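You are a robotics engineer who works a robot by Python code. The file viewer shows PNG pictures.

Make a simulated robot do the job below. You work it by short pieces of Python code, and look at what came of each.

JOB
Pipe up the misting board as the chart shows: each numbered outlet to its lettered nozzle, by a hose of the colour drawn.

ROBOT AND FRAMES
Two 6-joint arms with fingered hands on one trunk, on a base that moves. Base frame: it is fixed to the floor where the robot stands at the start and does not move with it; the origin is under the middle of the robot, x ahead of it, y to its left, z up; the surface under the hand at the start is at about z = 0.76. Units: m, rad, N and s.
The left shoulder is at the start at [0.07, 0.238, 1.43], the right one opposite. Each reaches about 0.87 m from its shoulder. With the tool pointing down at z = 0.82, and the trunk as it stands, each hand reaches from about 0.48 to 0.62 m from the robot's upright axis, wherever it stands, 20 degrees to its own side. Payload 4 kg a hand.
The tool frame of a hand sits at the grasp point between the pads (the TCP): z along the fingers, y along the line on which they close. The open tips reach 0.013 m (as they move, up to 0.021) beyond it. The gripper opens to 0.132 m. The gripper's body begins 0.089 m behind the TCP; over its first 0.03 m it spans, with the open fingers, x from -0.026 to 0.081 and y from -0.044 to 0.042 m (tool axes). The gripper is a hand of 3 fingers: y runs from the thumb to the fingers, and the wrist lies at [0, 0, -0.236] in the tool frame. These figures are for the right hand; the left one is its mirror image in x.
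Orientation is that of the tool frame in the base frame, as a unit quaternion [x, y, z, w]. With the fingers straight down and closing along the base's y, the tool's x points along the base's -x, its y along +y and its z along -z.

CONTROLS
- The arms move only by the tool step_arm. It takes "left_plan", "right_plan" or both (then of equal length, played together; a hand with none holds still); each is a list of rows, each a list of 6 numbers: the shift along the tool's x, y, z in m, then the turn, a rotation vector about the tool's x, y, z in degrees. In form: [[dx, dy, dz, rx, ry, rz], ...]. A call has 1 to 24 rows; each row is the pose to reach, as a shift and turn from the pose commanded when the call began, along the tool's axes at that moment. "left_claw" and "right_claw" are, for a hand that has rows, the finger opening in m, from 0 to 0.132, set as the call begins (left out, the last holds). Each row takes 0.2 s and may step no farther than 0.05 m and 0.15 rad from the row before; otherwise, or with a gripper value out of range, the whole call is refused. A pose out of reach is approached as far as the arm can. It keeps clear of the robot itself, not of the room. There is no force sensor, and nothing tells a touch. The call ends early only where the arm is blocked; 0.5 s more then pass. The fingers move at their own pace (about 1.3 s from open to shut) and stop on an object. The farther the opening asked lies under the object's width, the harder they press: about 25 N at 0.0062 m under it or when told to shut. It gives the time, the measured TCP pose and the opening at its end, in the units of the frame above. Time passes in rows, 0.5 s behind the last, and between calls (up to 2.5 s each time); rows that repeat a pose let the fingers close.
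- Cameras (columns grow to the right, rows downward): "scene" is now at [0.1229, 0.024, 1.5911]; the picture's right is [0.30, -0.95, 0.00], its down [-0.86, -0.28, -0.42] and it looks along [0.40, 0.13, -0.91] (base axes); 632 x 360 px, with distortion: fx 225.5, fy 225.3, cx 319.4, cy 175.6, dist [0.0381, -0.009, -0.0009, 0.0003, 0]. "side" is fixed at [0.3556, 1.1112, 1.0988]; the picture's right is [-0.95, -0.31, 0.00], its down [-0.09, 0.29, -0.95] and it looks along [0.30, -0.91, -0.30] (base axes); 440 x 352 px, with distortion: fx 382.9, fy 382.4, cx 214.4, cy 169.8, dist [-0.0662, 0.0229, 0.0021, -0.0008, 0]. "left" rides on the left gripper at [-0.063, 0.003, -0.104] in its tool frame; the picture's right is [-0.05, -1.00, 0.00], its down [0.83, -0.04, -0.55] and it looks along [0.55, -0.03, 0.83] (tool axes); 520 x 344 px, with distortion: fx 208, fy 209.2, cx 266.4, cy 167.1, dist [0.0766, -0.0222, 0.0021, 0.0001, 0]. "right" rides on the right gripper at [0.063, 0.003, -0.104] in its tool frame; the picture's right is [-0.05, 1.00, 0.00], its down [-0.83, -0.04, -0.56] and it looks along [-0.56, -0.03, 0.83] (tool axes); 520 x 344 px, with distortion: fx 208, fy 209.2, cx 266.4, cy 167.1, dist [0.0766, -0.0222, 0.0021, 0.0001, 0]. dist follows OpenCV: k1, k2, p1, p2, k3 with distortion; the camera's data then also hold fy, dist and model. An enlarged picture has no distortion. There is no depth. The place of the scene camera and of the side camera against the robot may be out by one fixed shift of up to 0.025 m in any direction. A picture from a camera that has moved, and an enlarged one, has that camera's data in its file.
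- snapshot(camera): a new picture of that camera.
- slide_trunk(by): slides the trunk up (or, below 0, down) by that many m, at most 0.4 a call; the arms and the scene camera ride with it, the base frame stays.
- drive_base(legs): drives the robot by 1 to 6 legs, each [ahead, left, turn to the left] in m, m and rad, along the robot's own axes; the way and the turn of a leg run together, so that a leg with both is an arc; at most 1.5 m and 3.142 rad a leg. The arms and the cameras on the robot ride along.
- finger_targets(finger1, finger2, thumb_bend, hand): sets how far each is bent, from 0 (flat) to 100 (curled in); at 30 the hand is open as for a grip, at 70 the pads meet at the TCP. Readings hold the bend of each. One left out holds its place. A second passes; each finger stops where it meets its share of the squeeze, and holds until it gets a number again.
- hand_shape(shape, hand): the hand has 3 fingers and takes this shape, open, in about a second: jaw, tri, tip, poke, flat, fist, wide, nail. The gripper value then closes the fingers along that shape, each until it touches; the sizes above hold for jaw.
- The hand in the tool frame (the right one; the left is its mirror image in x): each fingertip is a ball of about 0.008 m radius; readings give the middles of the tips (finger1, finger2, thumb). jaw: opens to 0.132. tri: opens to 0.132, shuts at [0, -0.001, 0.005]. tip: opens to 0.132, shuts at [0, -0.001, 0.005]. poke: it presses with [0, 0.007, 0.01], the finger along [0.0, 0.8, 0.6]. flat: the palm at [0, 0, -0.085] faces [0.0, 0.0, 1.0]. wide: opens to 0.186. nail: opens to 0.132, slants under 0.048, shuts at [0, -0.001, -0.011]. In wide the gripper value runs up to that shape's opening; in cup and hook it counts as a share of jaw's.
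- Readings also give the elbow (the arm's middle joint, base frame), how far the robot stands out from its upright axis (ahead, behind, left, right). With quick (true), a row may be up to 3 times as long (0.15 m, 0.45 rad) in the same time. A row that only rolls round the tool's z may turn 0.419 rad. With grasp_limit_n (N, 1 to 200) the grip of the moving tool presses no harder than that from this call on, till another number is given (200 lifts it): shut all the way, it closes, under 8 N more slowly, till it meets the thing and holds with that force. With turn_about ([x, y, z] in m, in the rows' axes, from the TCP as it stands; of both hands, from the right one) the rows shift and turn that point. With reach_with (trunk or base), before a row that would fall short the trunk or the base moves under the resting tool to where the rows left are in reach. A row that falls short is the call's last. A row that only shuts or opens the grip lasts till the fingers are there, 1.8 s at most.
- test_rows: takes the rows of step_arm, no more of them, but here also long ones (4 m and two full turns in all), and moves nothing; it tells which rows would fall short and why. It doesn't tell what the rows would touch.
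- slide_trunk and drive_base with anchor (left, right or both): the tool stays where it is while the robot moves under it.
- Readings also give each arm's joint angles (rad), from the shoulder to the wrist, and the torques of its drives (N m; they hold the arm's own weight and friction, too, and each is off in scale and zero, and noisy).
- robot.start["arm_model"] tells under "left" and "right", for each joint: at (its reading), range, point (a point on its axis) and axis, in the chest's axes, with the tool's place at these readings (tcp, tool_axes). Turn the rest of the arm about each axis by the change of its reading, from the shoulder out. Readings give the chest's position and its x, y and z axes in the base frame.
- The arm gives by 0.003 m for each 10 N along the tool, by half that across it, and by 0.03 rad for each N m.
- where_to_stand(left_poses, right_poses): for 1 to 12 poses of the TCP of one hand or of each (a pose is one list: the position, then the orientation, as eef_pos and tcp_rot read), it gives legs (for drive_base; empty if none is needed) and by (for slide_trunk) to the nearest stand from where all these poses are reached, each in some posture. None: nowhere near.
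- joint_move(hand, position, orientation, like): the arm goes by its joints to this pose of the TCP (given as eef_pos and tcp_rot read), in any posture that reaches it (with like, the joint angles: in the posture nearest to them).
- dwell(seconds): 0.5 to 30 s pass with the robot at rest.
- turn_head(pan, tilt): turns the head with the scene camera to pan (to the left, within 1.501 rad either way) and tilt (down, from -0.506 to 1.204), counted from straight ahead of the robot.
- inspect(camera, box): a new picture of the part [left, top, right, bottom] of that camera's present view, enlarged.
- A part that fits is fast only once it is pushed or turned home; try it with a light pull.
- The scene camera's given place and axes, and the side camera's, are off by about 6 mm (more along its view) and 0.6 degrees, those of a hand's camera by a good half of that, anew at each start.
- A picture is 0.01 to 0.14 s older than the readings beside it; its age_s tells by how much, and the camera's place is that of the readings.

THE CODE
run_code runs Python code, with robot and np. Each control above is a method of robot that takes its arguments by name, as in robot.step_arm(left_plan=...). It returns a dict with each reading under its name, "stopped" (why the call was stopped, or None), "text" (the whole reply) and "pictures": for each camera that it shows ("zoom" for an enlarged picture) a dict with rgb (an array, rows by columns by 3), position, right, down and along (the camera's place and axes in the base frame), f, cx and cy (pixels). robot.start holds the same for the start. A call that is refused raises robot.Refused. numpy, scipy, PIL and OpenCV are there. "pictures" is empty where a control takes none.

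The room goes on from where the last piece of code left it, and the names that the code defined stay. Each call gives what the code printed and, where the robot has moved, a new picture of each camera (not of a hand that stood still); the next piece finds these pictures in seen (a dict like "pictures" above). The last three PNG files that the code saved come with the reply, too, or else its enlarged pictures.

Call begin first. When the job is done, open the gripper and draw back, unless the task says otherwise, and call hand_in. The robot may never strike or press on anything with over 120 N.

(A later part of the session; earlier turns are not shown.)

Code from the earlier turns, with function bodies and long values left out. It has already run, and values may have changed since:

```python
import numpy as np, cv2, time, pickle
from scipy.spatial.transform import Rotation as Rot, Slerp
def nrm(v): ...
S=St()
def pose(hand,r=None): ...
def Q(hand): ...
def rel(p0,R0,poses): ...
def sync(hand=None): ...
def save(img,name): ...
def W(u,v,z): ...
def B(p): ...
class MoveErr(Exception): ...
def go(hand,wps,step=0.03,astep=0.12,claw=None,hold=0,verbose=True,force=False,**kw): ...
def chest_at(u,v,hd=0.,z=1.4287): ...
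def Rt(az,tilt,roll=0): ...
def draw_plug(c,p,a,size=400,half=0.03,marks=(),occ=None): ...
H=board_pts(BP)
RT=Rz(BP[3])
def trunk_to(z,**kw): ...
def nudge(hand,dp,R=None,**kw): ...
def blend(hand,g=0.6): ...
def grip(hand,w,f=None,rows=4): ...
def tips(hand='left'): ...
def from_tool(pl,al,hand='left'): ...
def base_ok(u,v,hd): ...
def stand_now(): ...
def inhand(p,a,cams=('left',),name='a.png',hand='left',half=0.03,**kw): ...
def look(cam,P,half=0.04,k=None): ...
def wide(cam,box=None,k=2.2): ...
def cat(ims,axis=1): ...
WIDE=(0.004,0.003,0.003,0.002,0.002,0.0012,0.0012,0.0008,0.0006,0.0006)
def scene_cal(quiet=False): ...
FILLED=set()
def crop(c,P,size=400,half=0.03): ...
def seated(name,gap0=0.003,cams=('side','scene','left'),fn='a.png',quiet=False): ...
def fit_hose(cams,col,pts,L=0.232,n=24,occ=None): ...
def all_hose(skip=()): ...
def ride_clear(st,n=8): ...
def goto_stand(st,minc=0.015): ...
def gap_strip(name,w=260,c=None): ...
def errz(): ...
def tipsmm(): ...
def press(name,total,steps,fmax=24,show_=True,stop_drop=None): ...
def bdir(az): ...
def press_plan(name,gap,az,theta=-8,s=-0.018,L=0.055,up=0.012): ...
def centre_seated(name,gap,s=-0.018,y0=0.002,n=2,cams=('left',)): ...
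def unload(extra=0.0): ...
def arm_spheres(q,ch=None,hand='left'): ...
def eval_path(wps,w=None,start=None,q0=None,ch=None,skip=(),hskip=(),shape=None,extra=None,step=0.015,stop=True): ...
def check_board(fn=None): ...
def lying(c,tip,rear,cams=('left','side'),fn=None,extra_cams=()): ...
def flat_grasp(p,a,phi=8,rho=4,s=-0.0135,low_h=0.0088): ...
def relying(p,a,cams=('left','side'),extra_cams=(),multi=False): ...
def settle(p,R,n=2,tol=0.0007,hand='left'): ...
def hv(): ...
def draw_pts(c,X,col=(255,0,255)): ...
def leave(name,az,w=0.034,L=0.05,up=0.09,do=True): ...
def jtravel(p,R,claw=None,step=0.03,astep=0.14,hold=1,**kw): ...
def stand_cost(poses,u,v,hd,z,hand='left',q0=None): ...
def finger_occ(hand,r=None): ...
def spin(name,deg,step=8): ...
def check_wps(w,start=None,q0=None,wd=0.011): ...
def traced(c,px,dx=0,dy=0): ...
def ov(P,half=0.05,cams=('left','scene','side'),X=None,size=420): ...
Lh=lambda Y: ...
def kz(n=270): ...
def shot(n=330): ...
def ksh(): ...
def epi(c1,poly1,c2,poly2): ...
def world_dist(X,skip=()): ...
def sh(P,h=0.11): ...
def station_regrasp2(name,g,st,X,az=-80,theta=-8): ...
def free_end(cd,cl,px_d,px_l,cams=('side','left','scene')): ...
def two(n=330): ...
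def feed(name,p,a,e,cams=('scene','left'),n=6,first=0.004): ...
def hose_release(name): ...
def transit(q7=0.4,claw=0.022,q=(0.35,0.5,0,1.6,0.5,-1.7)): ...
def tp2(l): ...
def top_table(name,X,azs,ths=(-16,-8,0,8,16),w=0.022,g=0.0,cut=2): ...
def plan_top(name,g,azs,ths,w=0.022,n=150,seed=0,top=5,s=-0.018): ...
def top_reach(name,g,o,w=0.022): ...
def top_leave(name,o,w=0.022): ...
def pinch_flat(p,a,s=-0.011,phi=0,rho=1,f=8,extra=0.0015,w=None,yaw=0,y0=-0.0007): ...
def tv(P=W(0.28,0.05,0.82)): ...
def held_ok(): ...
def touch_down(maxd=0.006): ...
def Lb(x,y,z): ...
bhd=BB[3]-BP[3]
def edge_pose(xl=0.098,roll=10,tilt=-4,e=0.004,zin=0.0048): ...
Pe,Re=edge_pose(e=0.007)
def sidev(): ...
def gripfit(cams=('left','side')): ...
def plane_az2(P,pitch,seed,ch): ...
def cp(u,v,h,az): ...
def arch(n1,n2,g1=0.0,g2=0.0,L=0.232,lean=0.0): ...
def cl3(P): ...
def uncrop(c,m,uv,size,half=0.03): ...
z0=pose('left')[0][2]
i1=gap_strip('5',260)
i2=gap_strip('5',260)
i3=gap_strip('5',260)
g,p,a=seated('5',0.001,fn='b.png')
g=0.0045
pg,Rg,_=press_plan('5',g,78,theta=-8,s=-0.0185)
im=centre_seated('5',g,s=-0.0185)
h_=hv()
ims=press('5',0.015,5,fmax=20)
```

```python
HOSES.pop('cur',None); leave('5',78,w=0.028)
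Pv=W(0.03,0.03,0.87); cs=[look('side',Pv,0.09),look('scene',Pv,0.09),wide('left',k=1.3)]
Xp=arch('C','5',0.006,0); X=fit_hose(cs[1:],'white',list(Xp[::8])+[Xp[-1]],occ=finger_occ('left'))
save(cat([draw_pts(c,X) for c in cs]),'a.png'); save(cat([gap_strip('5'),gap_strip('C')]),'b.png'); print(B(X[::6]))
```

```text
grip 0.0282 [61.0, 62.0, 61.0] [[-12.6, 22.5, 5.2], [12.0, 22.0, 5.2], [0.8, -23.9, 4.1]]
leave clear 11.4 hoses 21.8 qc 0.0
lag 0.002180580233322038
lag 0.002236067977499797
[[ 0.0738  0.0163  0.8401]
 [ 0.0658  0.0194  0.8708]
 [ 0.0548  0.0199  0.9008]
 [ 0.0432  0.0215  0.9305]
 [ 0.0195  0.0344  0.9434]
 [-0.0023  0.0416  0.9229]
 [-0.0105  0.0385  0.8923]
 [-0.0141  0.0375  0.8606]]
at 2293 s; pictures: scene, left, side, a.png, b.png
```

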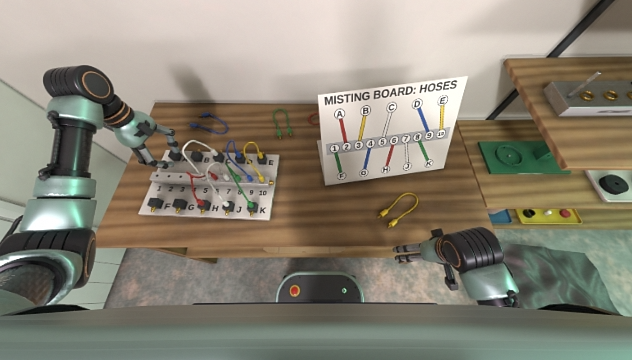

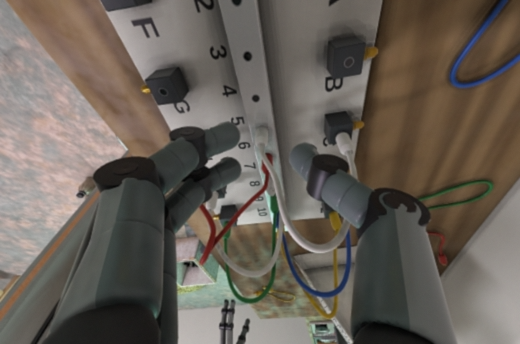

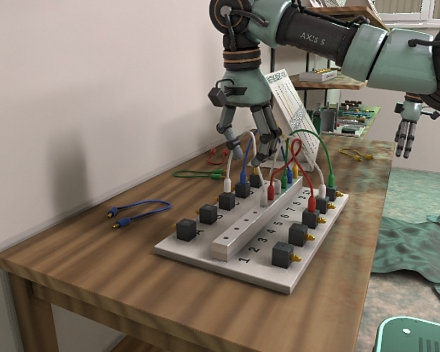

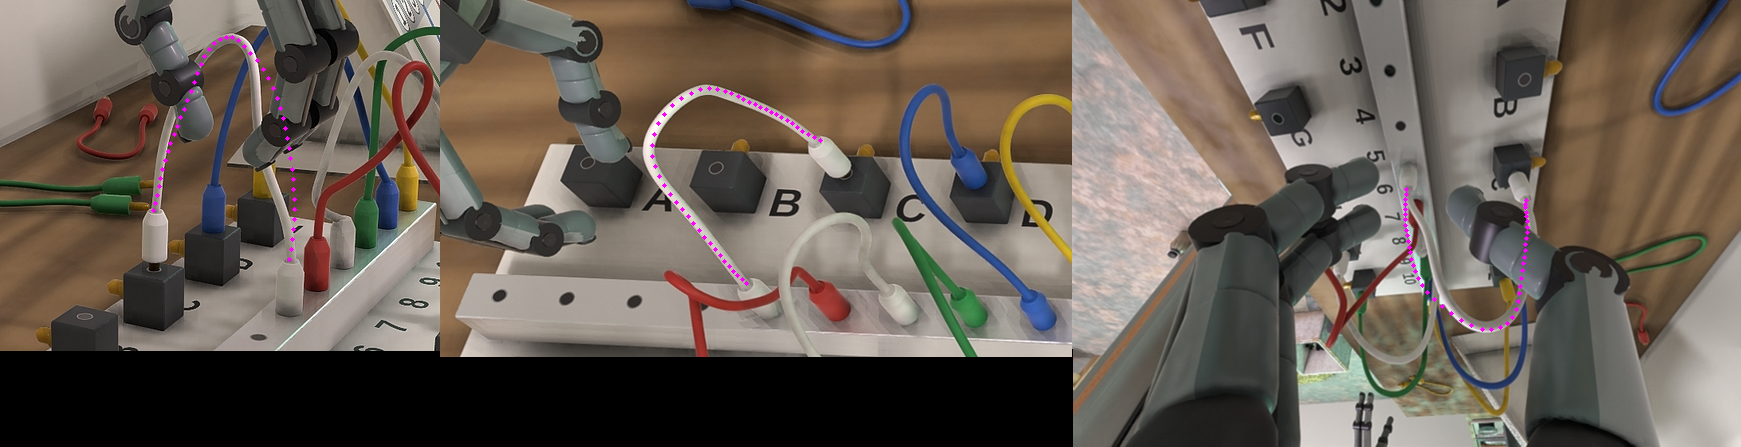

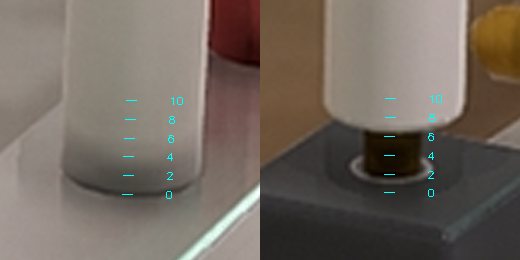

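```python
cS,cC,cL=cs
tS=traced(cS,[(155,210),(157,170),(166,125),(185,80),(210,48),(233,37),(251,52),(256,95),(258,140),(266,190),(280,230),(289,259)])
tC=traced(cC,[(821,141),(780,116),(740,97),(708,89),(675,104),(653,135),(653,168),(675,207),(715,250),(748,285)],dx=440)
X=fit_hose([tS,tC],'white',list(X[::8])+[X[-1]],occ=[(np.zeros(3),0.001)]); HOSES['cur']=X
save(cat([draw_pts(c,X) for c in cs]),'a.png')
top_table('C',X,azs=(-30,-15,0,15),ths=(-12,-8,-4),g=0.003)
pg,Rg,ap=press_plan('C',0.0063,-12); print(stand_cost([(pg,Rg),ap[0],ap[1],(pg-[0,0,0.015],Rg)],*stand_now()))
```

```text
-30 [(-12, 9, 13, 23, 0), (-8, 10, 8, 26, 0), (-4, 11, 1, 28, 0)]
-15 [(-12, 9, 13, 18, 0), (-8, 10, 8, 19, 0), (-4, 10, 1, 21, 0)]
0 [(-12, 9, 13, 21, 0), (-8, 10, 10, 20, 0), (-4, 11, 5, 20, 0)]
15 [(-12, 10, 12, 31, 1), (-8, 11, 9, 28, 1), (-4, 12, 5, 26, 1)]
(np.float64(1.6085039901056772), [array([ 0.6071,  0.2054,  0.    ,  1.0562,  0.1194, -1.8038,  1.2003]), array([ 0.8912,  0.1707,  0.    ,  0.9791,  0.0591, -2.0071,  1.191 ]), array([ 0.8577,  0.1517,  0.    ,  0.6856,  0.0481, -1.6805,  1.1902]), array([ 0.608 ,  0.2004,  0.    ,  1.008 ,  0.1143, -1.7566,  1.1971])])
at 2293 s; pictures: a.png
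```

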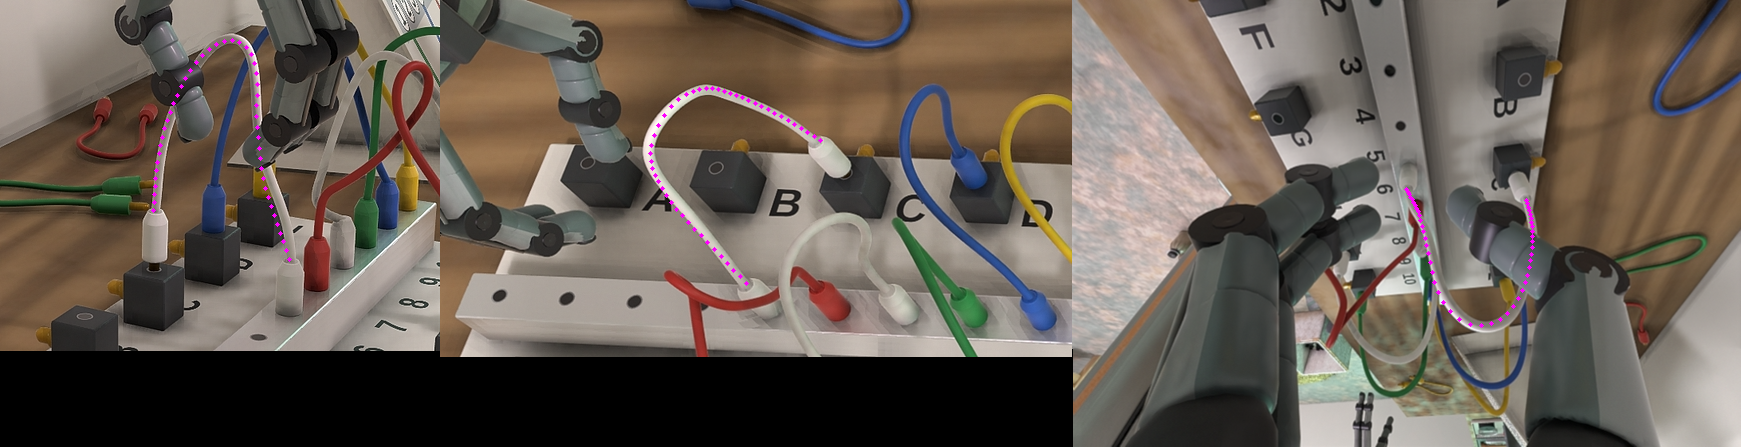

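```python
trunk_to(1.33)
pc,Rc=S.cmd['left']
w=[(pc+RT@np.array([0.02,0.03,0.0]),Rc),(W(0.10,0.11,0.93),Rt(25,-8)),(ap[1][0]+[0,0,0.05],Rg)]
r=check_wps(w+ap[1:]+[(pg,Rg)],wd=0.028)
if r['hc']>0.004 and r['qc']<50 and r['c']>0.004:
    go('left',w,step=0.02,astep=0.1,hold=1); scene_cal(quiet=True)
    go('left',ap[1:]+[(pg,Rg)],step=0.012,hold=3)
    im=centre_seated('C',0.0063,s=-0.0185)
    grip('left',0,f=16,rows=6); h_=hv()
    ims=press('C',0.018,6,fmax=20); save(cat(ims),'b.png'); save(cat([im,h_,hv()]),'a.png')
    print('lag',round(errz()*1000,1),'tips above top',np.round((tips('left')[:,2]-H['C'][2])*1000,1))
```

```text
chest z 1.3278
clear 7.1 hoses 8.6 qc 0.0 [ 0.62  0.19  0.    0.96  0.11 -1.73  1.2 ]
left B [0.1267 0.0002 0.9023] err mm [-0.4 -0.1  0.4] deg [-0.08  0.07  0.15] w 0.0282 q [ 0.84  0.16  0.    0.81  0.05 -1.79  1.2 ]
left B [0.073  0.0154 0.836 ] err mm [-0.9  1.2  1.1] deg [-0.08  0.07  0.15] w 0.0282 q [ 0.61  0.2   0.    0.99  0.11 -1.74  1.2 ]
  off [1.3 0.7 0.1] [(32, 51)]
  off [ 0.  -0.1 -0.4] [(33, 51)]
grip 0.0042 [70.0, 70.0, 69.0] [[-11.9, 9.5, 5.3], [11.5, 8.7, 4.4], [0.2, -9.9, 3.4]]
  down 0.5 mm  F [-0.4 -0.8 -4.6] [[-11.9, 9.5, 5.3], [11.5, 8.7, 4.4], [0.2, -9.9, 3.4]]
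  down 1.8 mm  F [ 0.  -1.4 -8.2] [[-11.9, 9.5, 5.3], [11.5, 8.7, 4.4], [0.2, -9.9, 3.4]]
  down 3.1 mm  F [  0.7  -0.7 -11.6] [[-11.9, 9.5, 5.3], [11.7, 8.2, 4.4], [0.2, -9.9, 3.4]]
  down 5.3 mm  F [  1.6   0.7 -13.8] [[-11.9, 8.2, 3.9], [11.7, 8.2, 4.4], [0.2, -9.9, 3.4]]
  down 9.3 mm  F [ -0.1   2.7 -12.1] [[-11.9, 8.2, 3.9], [11.7, 8.2, 4.4], [0.2, -9.9, 3.4]]
  down 9.8 mm  F [  0.4   0.8 -17.4] [[-11.9, 8.2, 3.9], [11.7, 8.2, 4.4], [0.2, -9.9, 3.4]]
lag 8.7 tips above top [14.2 16.8 16.2]
at 2312 s; pictures: scene, right, left, side, b.png, a.png
```

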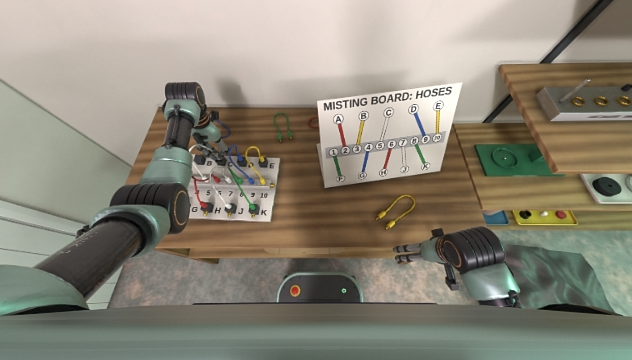

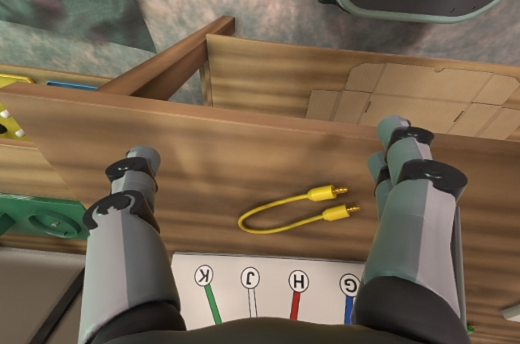

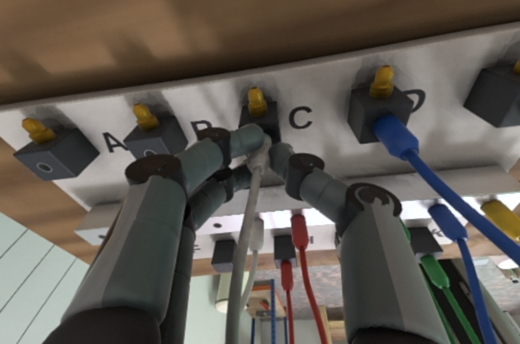

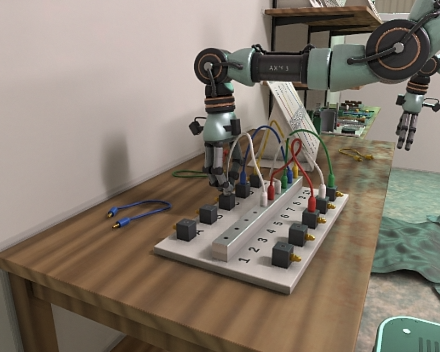

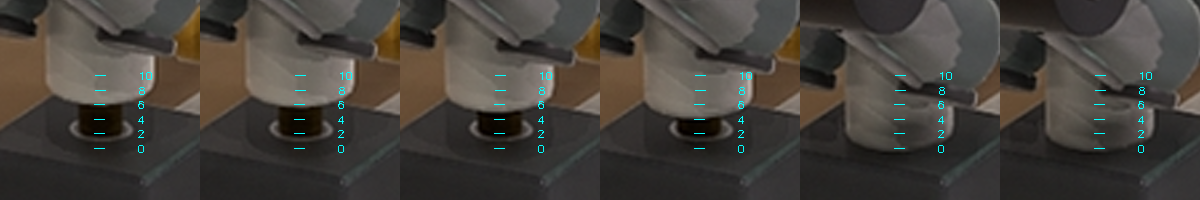

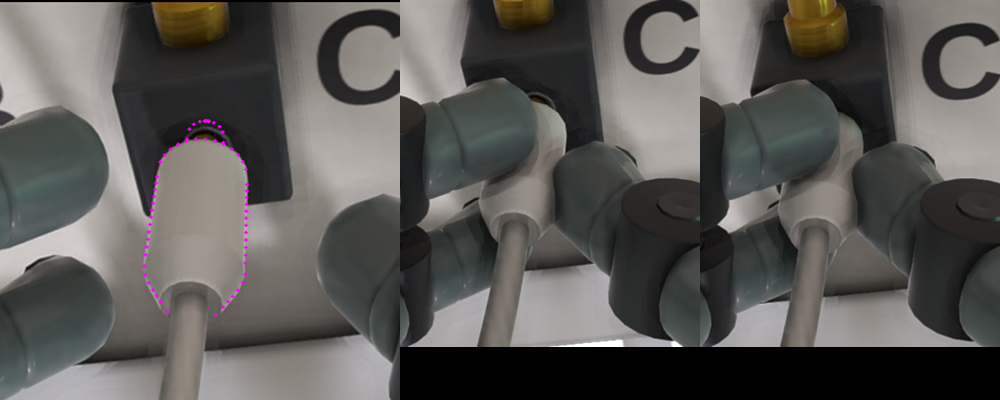

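```python
HOSES.pop('cur',None); leave('C',-12,w=0.028)
HOSES['5']=X-np.linspace(0.006,0,len(X))[:,None]*[0,0,1]
check_board(); save(cat([gap_strip(n) for n in ('5','C','6','H')]),'b.png')
Pv=W(0.26,0.10,0.77); cs=[look('side',Pv,0.09),look('scene',Pv,0.10)]; save(cat([c['rgb'] for c in cs]),'a.png'); print(FILLED)
```

```text
grip 0.0296 [61.0, 61.0, 61.0] [[-11.7, 22.4, 5.0], [11.7, 21.9, 4.6], [0.3, -24.3, 3.7]]
leave clear 15.2 hoses 17.6 qc 0.0
lag 0.0012887599642761138
lag 0.0033970575502926467
board shift [-14.   20.1] turn -2.66 [(7, [-0.0, -0.0])]
{'5', 'K', 'D', 'E', '6', '7', '10', '8', 'J', 'C', '9', 'H'}
at 2320 s; pictures: scene, left, side, b.png, a.png
```

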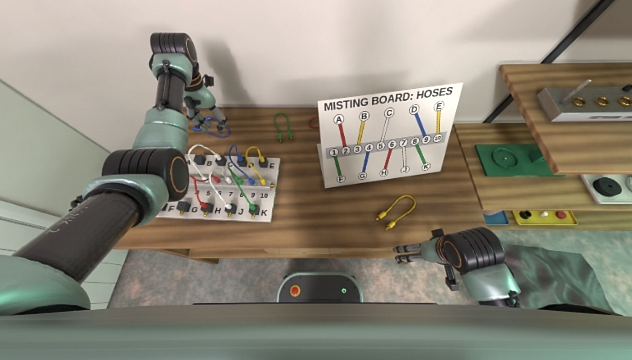

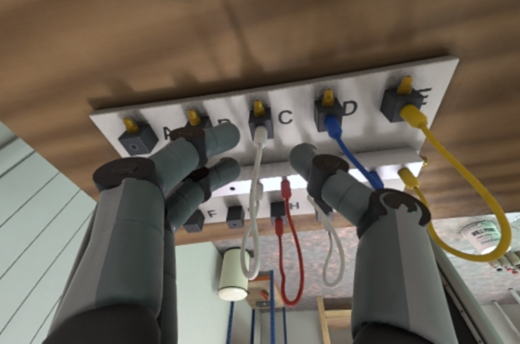

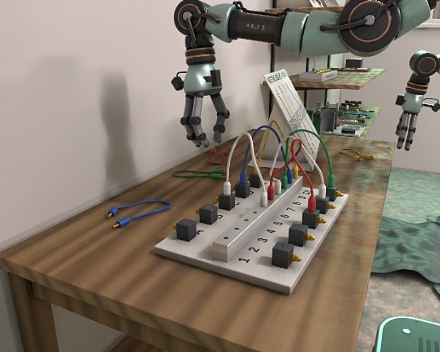

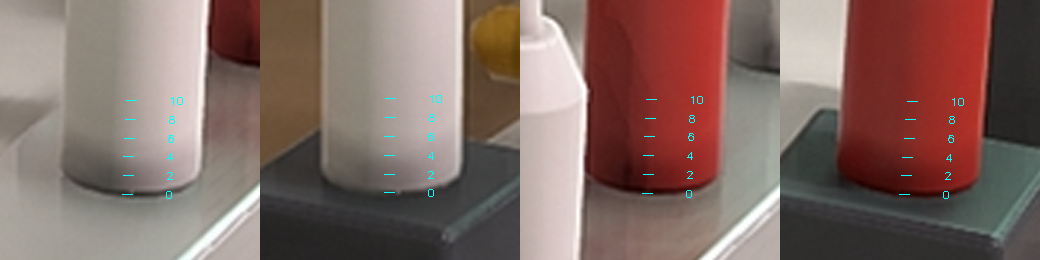

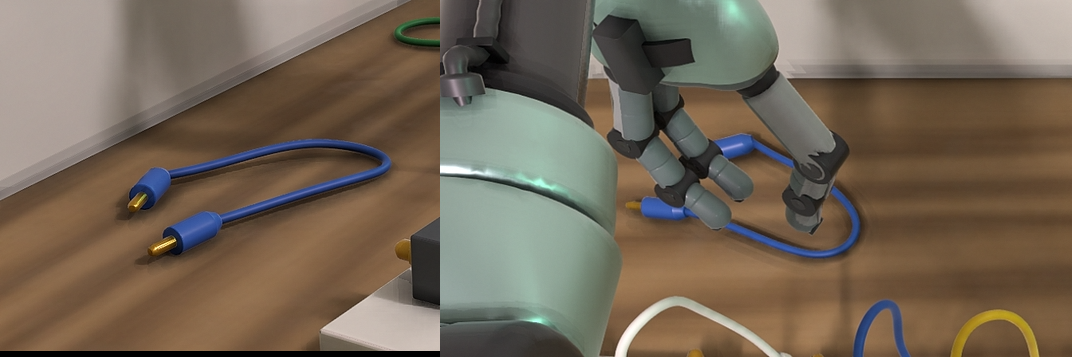

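```python
sync('right'); pr,Rr=S.cmd['right']; print(B(pr),np.round(Q('right'),2))
print(robot.test_rows(right_plan=rel(pr,Rr,[(pr+np.array([0,0,0.10])-RT[:,0]*0.03,Rr)]))['text'][:300])
go('right',(pr+np.array([0,0,0.10])-RT[:,0]*0.03,Rr),step=0.03,hold=1)
p,a,im=lying(cs[0],(150,253),(220,218),cams=('side','scene')); save(im,'a.png')
pg,Rg,d=flat_grasp(p,a,phi=0,rho=1,s=-0.011); azg=np.degrees(np.arctan2(*(-a@RT)[1::-1])); print(B(pg),azg)
def edge_pose(side,c,roll=10,tilt=-4,e=0.004,zin=0.0048):
    """side: 'left','back','right','front' edge of the board, fingers outside; c: place along the edge"""
    azl,m={'left':(0,(c,0.205-e)),'back':(-90,(0.119-e,c)),'right':(180,(c,-0.205+e)),'front':(90,(-0.119+e,c))}[side]
    R0=Rt(bhd+azl,tilt); ax=bdir(azl); R=Rot.from_rotvec(ax*np.radians(roll)).as_matrix()@R0
    if R[2,1]>0: R=Rot.from_rotvec(-ax*np.radians(roll)).as_matrix()@R0
    return Lb(m[0],m[1],0.7825)-R@np.array([0,-0.0015,zin]),R
Pe,Re=edge_pose('back',0.19); print(B(Pe),clearance(Pe,Re,0.017))
for st in [(-0.48,-0.13,-20,1.24),(-0.48,-0.2,-20,1.24),(-0.48,-0.13,-10,1.24),(-0.48,-0.06,-10,1.24),(-0.48,-0.06,-20,1.24),(-0.47,-0.10,0,1.24),(-0.48,-0.13,-20,1.21),(-0.48,-0.13,-10,1.21)]:
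    c,qs=stand_cost([(pg,Rg),(Pe,Re)],*st); A=arm_spheres(qs[0],chest_at(*st)); hp=all_hose()
    print(st,base_ok(*st[:3]),round(c,2),np.round(qs,2).tolist(),round((np.linalg.norm(A[:,None,:3]-hp[None],axis=2)-A[:,3:4]).min()*1000))
```

```text
[-0.2361 -0.6301  0.827 ] [-0.7   0.33  0.    2.34  0.14 -1.48 -1.48]
right hand would fall short: row 1 (row 1: joint 3 at its end (1 is at the shoulder); short by 0.051 m and 0.0 rad; the last pose is in reach with the trunk moved by 0.1 m; with reach_with the robot looks for a place from which the rows are in reach)
right fingertips at the last pose, as now bent (b
Traceback (most recent call last):
  File "code415", line 3, in <module>
    go('right',(pr+np.array([0,0,0.10])-RT[:,0]*0.03,Rr),step=0.03,hold=1)
    ~~^^^^^^^^^^^^^^^^^^^^^^^^^^^^^^^^^^^^^^^^^^^^^^^^^^^^^^^^^^^^^^^^^^^^
MoveErr: right unreachable err 0.0421 margin 0.000 jump 0.18 q [-0.6131  0.7224  0.      2.5133  0.5275 -1.7277 -1.148 ]
at 2320 s; pictures: scene, side
```

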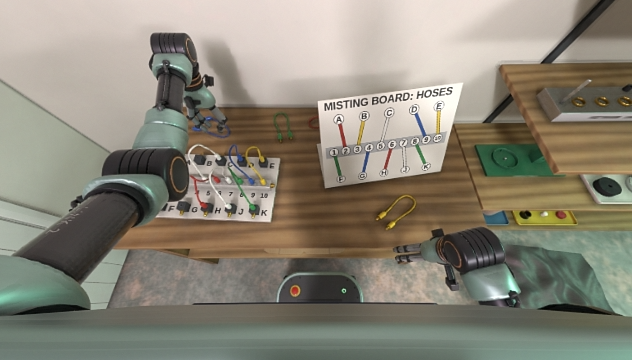

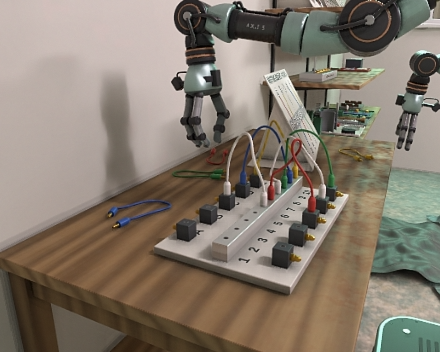

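```python
tgt=(pr+RT@np.array([-0.075,-0.10,0.0]),Rr)
print(robot.test_rows(right_plan=rel(pr,Rr,[tgt]))['text'][:200])
try: go('right',tgt,step=0.03,hold=1)
except MoveErr as e: print(e)
p,a,im=lying(cs[0],(150,253),(220,218),cams=('side','scene')); save(im,'a.png')
pg,Rg,d=flat_grasp(p,a,phi=0,rho=1,s=-0.011); azg=np.degrees(np.arctan2(*(-a@RT)[1::-1])); print(B(pg),azg)
def edge_pose(side,c,roll=10,tilt=-4,e=0.004,zin=0.0048):
    """side: 'left','back','right','front' edge of the board, fingers outside; c: place along the edge"""
    azl,m={'left':(0,(c,0.205-e)),'back':(-90,(0.119-e,c)),'right':(180,(c,-0.205+e)),'front':(90,(-0.119+e,c))}[side]
    R0=Rt(bhd+azl,tilt); ax=bdir(azl); R=Rot.from_rotvec(ax*np.radians(roll)).as_matrix()@R0
    if R[2,1]>0: R=Rot.from_rotvec(-ax*np.radians(roll)).as_matrix()@R0
    return Lb(m[0],m[1],0.7825)-R@np.array([0,-0.0015,zin]),R
Pe,Re=edge_pose('back',0.19); print(B(Pe),clearance(Pe,Re,0.017))
for st in [(-0.48,-0.13,-20,1.24),(-0.48,-0.2,-20,1.24),(-0.48,-0.13,-10,1.24),(-0.48,-0.06,-10,1.24),(-0.48,-0.06,-20,1.24),(-0.47,-0.10,0,1.24),(-0.48,-0.13,-20,1.21),(-0.48,-0.13,-10,1.21)]:
    c,qs=stand_cost([(pg,Rg),(Pe,Re)],*st); A=arm_spheres(qs[0],chest_at(*st)); hp=all_hose()
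    print(st,base_ok(*st[:3]),round(c,2),np.round(qs,2).tolist(),round((np.linalg.norm(A[:,None,:3]-hp[None],axis=2)-A[:,3:4]).min()*1000))
```

```text
right hand would fall short: row 1 (row 1: joint 1 at its end (1 is at the shoulder); short by 0.025 m and 0.0 rad; the last pose is in reach with the trunk moved by 0.05 m; with reach_with the robot 
right unreachable err 0.0156 margin 0.000 jump 0.33 q [-1.1519  1.2469  0.      2.3165  0.2873 -0.9815 -0.6776]
score 5.89 plug B [0.236  0.1671 0.7669] axis [ 0.116  0.993 -0.001] inl [(66, 67), (32, 33)] shift [[0.2, 0.4]]
[0.2346 0.1562 0.774 ] -96.6428229371821
[0.1118 0.2044 0.787 ] (np.float64(0.0007330227389870199), 46)
(-0.48, -0.13, -20, 1.24) True 0.0 [[0.71, 0.51, 0.0, 0.76, 0.38, -1.52, -0.13], [0.31, 0.69, 0.0, 1.29, 0.6, -1.84, 0.11]] 86
(-0.48, -0.2, -20, 1.24) True 0.0 [[0.77, 0.6, 0.0, 0.58, 0.43, -1.44, -0.27], [0.29, 0.81, 0.0, 1.17, 0.7, -1.75, 0.0]] 78
(-0.48, -0.13, -10, 1.24) True 14.09 [[1.09, 0.27, 0.0, 0.19, 0.13, -1.27, -0.22], [1.14, 0.33, 0.0, 0.03, 0.04, -1.52, -0.2]] 117
(-0.48, -0.06, -10, 1.24) True 15.54 [[1.1, 0.16, 0.0, 0.19, 0.08, -1.28, -0.1], [1.15, 0.21, 0.0, 0.03, 0.0, -1.54, -0.07]] 130
(-0.48, -0.06, -20, 1.24) True 0.59 [[0.71, 0.39, 0.0, 0.83, 0.29, -1.56, -0.03], [0.35, 0.53, 0.0, 1.36, 0.47, -1.92, 0.18]] 99
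(-0.47, -0.1, 0, 1.24) True 9.87 [[1.11, 0.03, 0.0, 0.19, 0.02, -1.21, -0.15], [1.17, 0.08, 0.0, 0.03, -0.06, -1.48, -0.12]] 120
(-0.48, -0.13, -20, 1.21) True 0.48 [[0.7, 0.53, 0.0, 0.87, 0.4, -1.62, -0.1], [0.31, 0.73, 0.0, 1.36, 0.65, -1.91, 0.14]] 77
(-0.48, -0.13, -10, 1.21) True 0.85 [[1.0, 0.28, 0.0, 0.45, 0.15, -1.46, -0.19], [0.57, 0.41, 0.0, 1.19, 0.27, -1.96, -0.05]] 90
at 2320 s; pictures: scene, side, a.png
```

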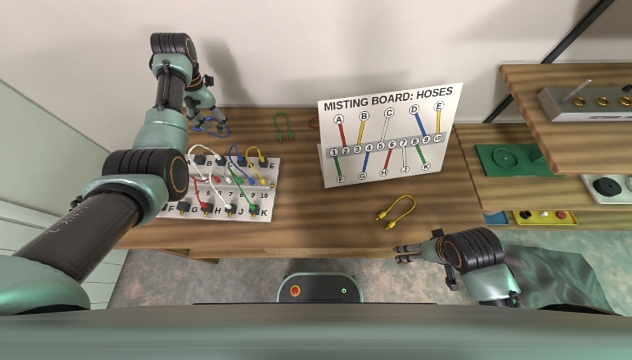

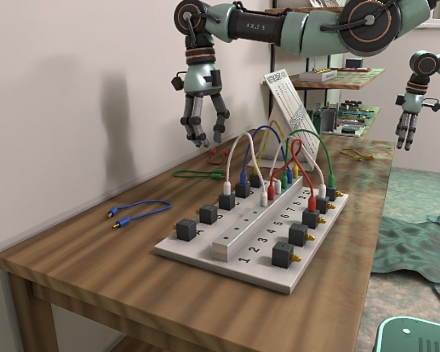

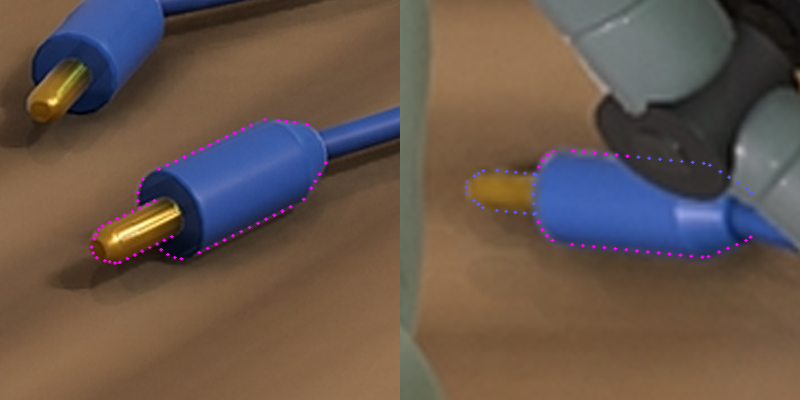

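```python
transit(q7=0.2); print(ride_clear((-0.48,-0.13,-20,1.24)))
goto_stand((-0.48,-0.13,-20,1.24)); scene_cal(quiet=True)
jtravel(pg+[0,0,.028],Rg,claw=.022)
p,a,im=relying(p,a); print(B(p),a@RT); save(cat([im,ov(p,0.07,cams=('left','scene'),size=400)]),'a.png')
```

```text
transit [0.0698 0.0685 0.9356]
jroute try 2 clear 81.8 hoses 17.1 qc 0.00 [ 0.35  0.5   0.    1.6   0.5  -1.7   0.2 ]
left B [0.0686 0.0682 0.9382] err mm [-1.2 -0.3  2.6] deg [-0.1   0.21 -0.03] w 0.023 q [ 0.35  0.5   0.    1.61  0.5  -1.71  0.2 ]
[np.float64(0.04665869975706763), np.float64(0.011138534109452666)]
base B [-0.4782 -0.1347] hd -20.25
chest z 1.2401
jroute try 0 clear 27.9 hoses 68.6 qc 0.00 [ 0.71  0.53  0.    0.84  0.39 -1.6  -0.1 ]
left B [0.2349 0.1545 0.8012] err mm [ 0.4 -1.7 -0.8] deg [-0.2   0.02  0.27] w 0.023 q [ 0.69  0.52  0.    0.87  0.4  -1.62 -0.09]
plug B [0.2366 0.168  0.7676] axis [ 0.12   0.993 -0.002] inl [(65, 68), (61, 67)] shift [[-1.1, -0.4]]
[0.2366 0.168  0.7676] [ 0.12    0.9928 -0.0017]
at 2333 s; pictures: scene, right, left, side, a.png
```

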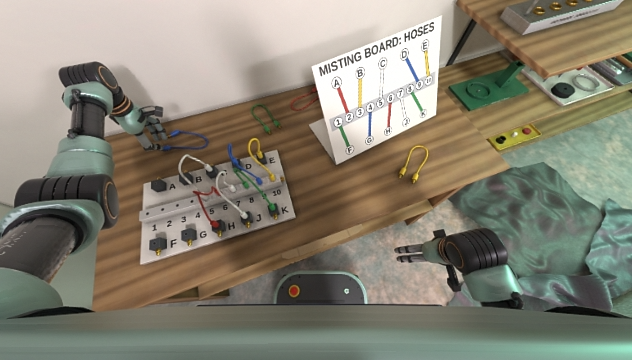

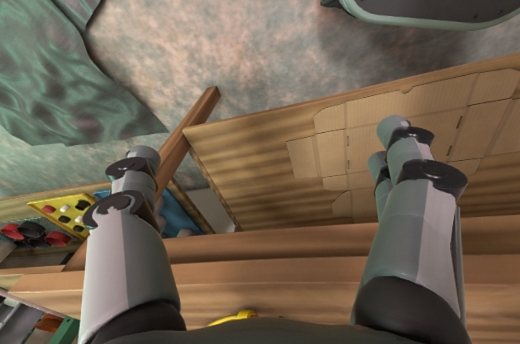

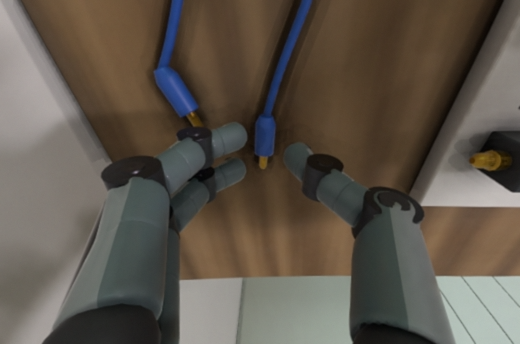

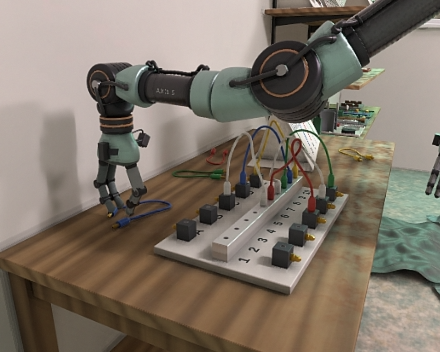

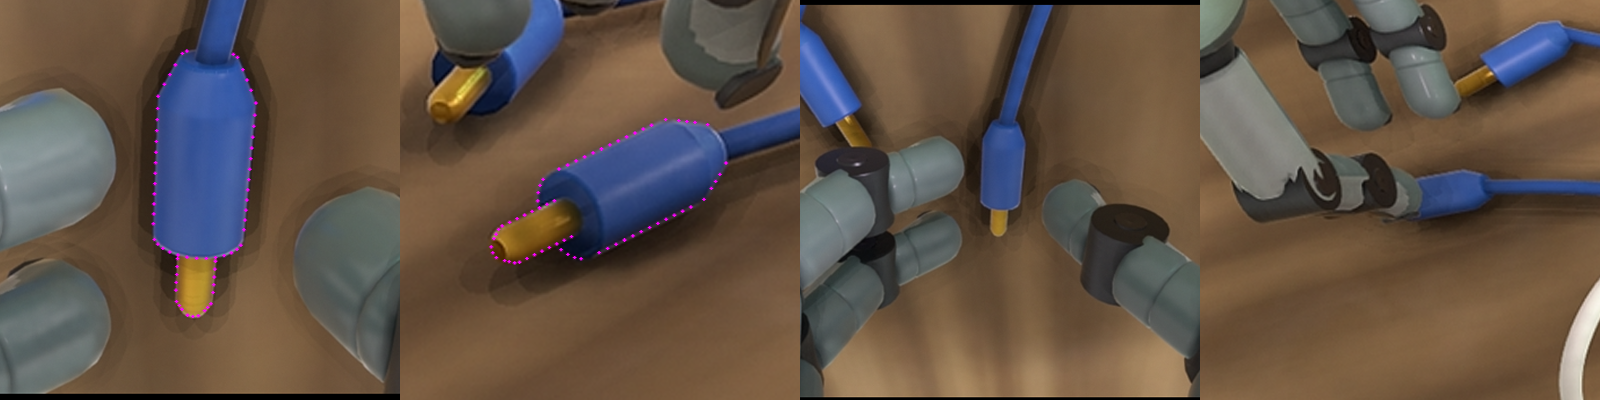

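```python
p,a,ims=pinch_flat(p,a,phi=0,f=8,s=-0.0105,yaw=-4); hs=[gripfit(('left',))]; unload()
nudge('left',[0,0,0.006],step=0.004,hold=1,verbose=False)
for w in [[(W(0.185,0.20,0.79),Rt(-98,0))],[(W(0.145,0.225,0.80),Rt(-92,0))]]:
    r=check_wps(w)
    if r['qc']>=50 or r['c']<0.004 or r['hc']<0.005 or not held_ok(): break
    go('left',w,step=0.008,astep=0.08,hold=0,verbose=False); hs.append(gripfit())
save(cat([cat(ims+hs),tv(W(0.2,0.15,0.79))],0),'a.png')
```

```text
tips z [0.7696 0.7697 0.7705] lag 1.0 grip point in tool [-0.3 -0.4  7.4] a [ 1.   -0.07 -0.02] [(62, 68)]
z [0.7745 0.7746] lag 2.6
grip 0.0094 [69.0, 68.0, 66.0] [[-11.3, 9.6, 5.3], [12.4, 10.9, 5.3], [0.2, -15.1, 4.2]]
held: grip point [-0.7 -2.5  7.9] a [ 1.    0.05 -0.02] tips z [0.7704 0.7704 0.771 ] [(39, 49)]
t 2339.9 w 0.0094 mid [-1.2 -2.4  8.1] a [ 0.998  0.052 -0.02 ] [(32, 48)]
clear 8.9 hoses 95.4 qc 0.0 [ 0.47  0.66  0.    1.09  0.58 -1.64 -0.08]
t 2343.8 w 0.0097 mid [-1.5 -2.6  8. ] a [1.    0.03  0.004] [(32, 50), (43, 43)]
clear 16.9 hoses 135.9 qc 0.0 [ 0.27  0.8   0.    1.3   0.77 -1.65  0.12]
t 2346.8 w 0.0097 mid [-1.4 -2.7  8.1] a [ 1.     0.017 -0.007] [(36, 50), (46, 46)]
at 2348 s; pictures: scene, left, side, a.png
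```

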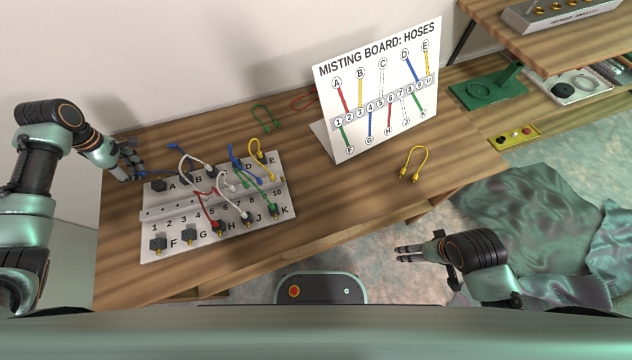

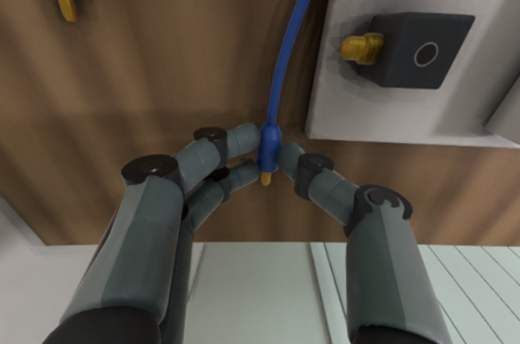

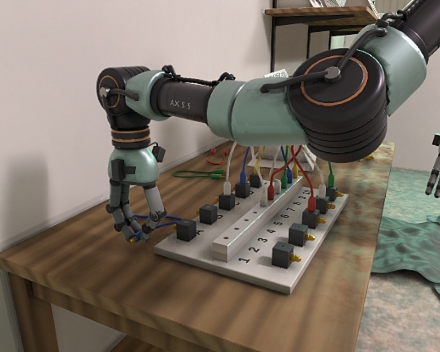

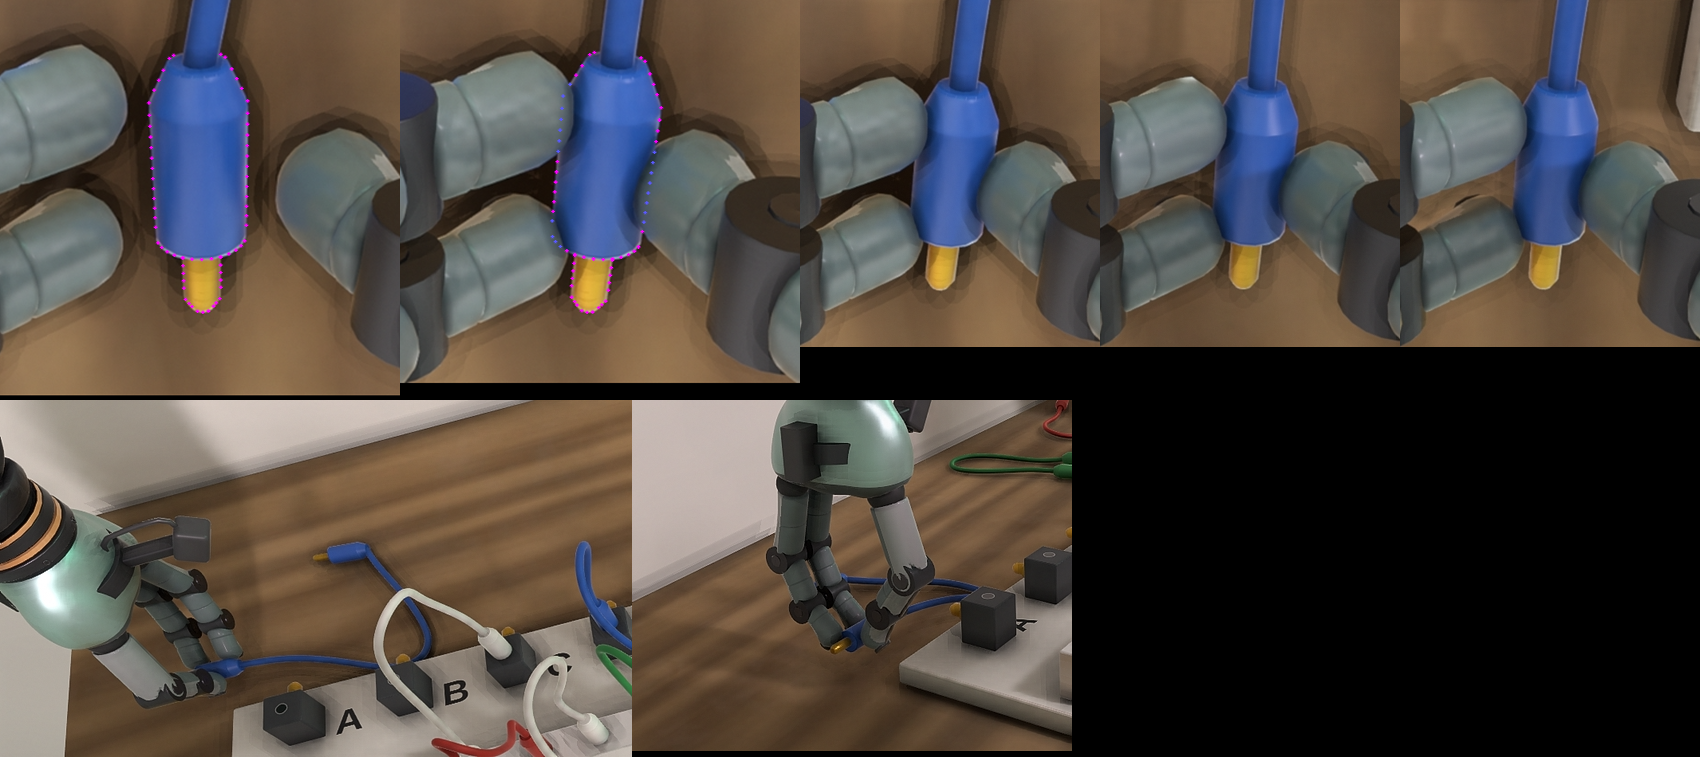

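```python
def edge_pose(side,c,roll=10,tilt=-4,e=0.004,zin=0.0048,yaw=0):
    """side: 'left','back','right','front' edge of the board, fingers outside; c: place along the edge"""
    azl,m={'left':(0,(c,0.205-e)),'back':(-90,(0.119-e,c)),'right':(180,(c,-0.205+e)),'front':(90,(-0.119+e,c))}[side]
    R0=Rt(bhd+azl+yaw,tilt); ax=bdir(azl+yaw); R=Rot.from_rotvec(ax*np.radians(roll)).as_matrix()@R0
    if R[2,1]>0: R=Rot.from_rotvec(-ax*np.radians(roll)).as_matrix()@R0
    return Lb(m[0],m[1],0.7825)-R@np.array([0,-0.0015,zin]),R
Pe,Re=edge_pose('back',0.19,yaw=5)
w=[(Pe+[0,0,0.016]+RT@np.array([0.005,0.004,0]),Re),(Pe+[0,0,0.008],Re)]; r=check_wps(w)
go('left',w,step=0.006,astep=0.06,hold=2); print(settle(Pe+[0,0,0.008],Re))
E=np.array([Lb(x,0.205,0.7755) for x in np.arange(0.07,0.1195,0.004)]+[Lb(0.119,y,0.7755) for y in np.arange(0.13,0.2055,0.004)])
p,a=from_tool(S.pl,S.al)
save(ov(p,0.045,X=E,size=500),'a.png')
```

```text
clear 7.6 hoses 108.0 qc 0.0 [ 0.32  0.7   0.    1.29  0.63 -1.86  0.2 ]
left B [0.1114 0.2023 0.7937] err mm [-0.4 -2.3 -1.3] deg [-0.17  0.01  0.23] w 0.0097 q [ 0.31  0.7   0.    1.31  0.64 -1.86  0.22]
[-0.3359  1.3937  0.6449]
at 2353 s; pictures: scene, left, side, a.png
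```

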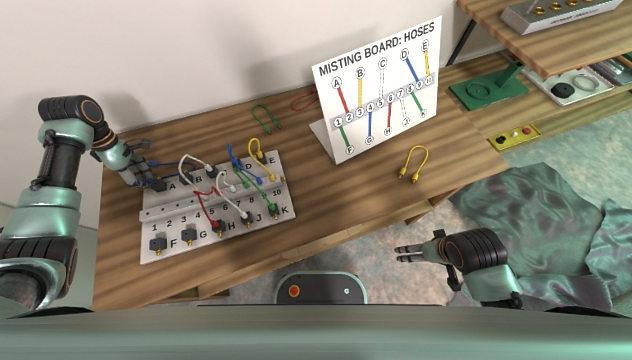

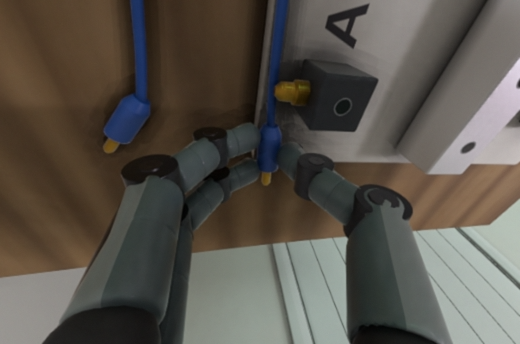

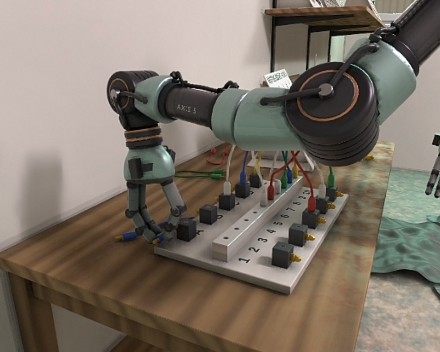

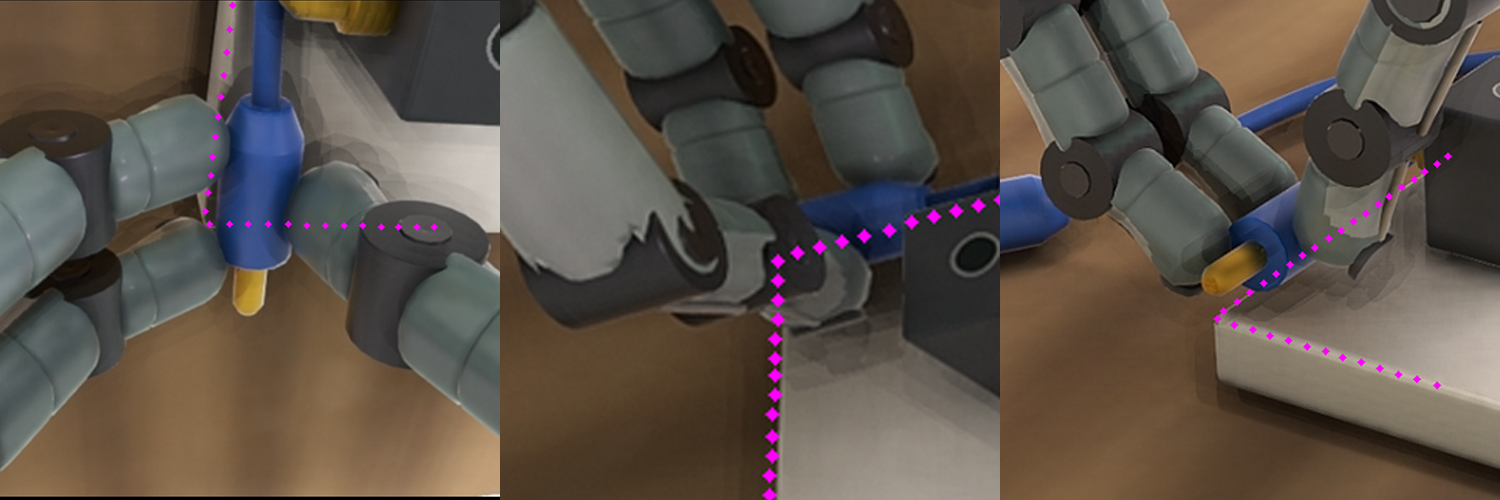

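```python
def deepen(Pe,Re,dx=0.0,stop=0.0017,cams=('left','side')):
    go('left',(S.cmd['left'][0]+(Pe+[0,0,0.0035]-pose('left')[0]),Re),step=0.002,hold=3,verbose=False); print(settle(Pe+[0,0,0.0035],Re,n=1),round(errz()*1000,1))
    P=Pe-[0,0,0.003]; v=lambda: cat([hv(),crop(look(cams[1],P,0.025),P,300,0.025)],0); hs=[v()]
    grip('left',0.0165,rows=5)
    if dx: nudge('left',Re[:,0]*dx,step=0.002,hold=1,verbose=False)
    for k in range(4):
        dz=pose('left')[0][2]-Pe[2]; print('above goal',round(dz*1000,1),'lag',round(errz()*1000,1))
        if dz<stop or errz()>0.003: break
        nudge('left',[0,0,-0.0012],step=0.0015,hold=2,verbose=False)
    hs.append(v()); grip('left',0,f=8,rows=7); hs.append(v())
    unload(); nudge('left',np.array([0,0,0.005])+Re[:,1]*[1,1,0]*0.003,step=0.003,hold=1,verbose=False)
    S.al=np.array([1.,0,0.03]); S.al=nrm(S.al); S.pl=np.array([0,-0.0015,0.0038])+S.al*0.011
    p,a=from_tool(S.pl,S.al); p,a=inhand(p,a,cams=cams,rngs=WIDE,name=None); print('mid',np.round((S.pl-S.al*0.011)*1000,1),S.r['left_width'],tipsmm())
    save(cat([cat(hs),cat([draw_plug(c_,p,a,323,occ=finger_occ('left')) for c_ in S.fc],0)]),'a.png'); return p,a
Pe,Re=edge_pose('back',0.19,yaw=5,tilt=-6,e=0.0035)
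p,a=deepen(Pe,Re,dx=-0.0015)
```

```text
[ 0.5611  0.2692 -0.2407] -0.4
grip 0.0167 [65.0, 65.0, 65.0] [[-11.8, 16.2, 5.1], [11.7, 16.0, 4.6], [-0.2, -17.7, 3.9]]
above goal 2.0 lag -1.5
above goal 0.8 lag -1.5
grip 0.0093 [67.0, 67.0, 67.0] [[-11.5, 12.5, 5.6], [12.1, 12.6, 5.5], [-0.3, -14.3, 4.4]]
plug B [0.1134 0.2157 0.7882] axis [-0.049  0.998  0.028] inl [(31, 50), (46, 52)] shift [[-0.1, 0.4]]
tool p [12.4 -1.1  5.9] a [ 0.997  -0.0118  0.0769] theta 85.6 z at x=0: 5.0
tips s [-25.   -0.5 -12.6] r [12.9 13.7 13.4]
mid [ 1.4 -0.9  5.1] 0.009 [[-12.5, 12.0, 5.9], [12.1, 12.6, 5.5], [-0.3, -14.3, 4.4]]
at 2362 s; pictures: scene, left, side, a.png
```

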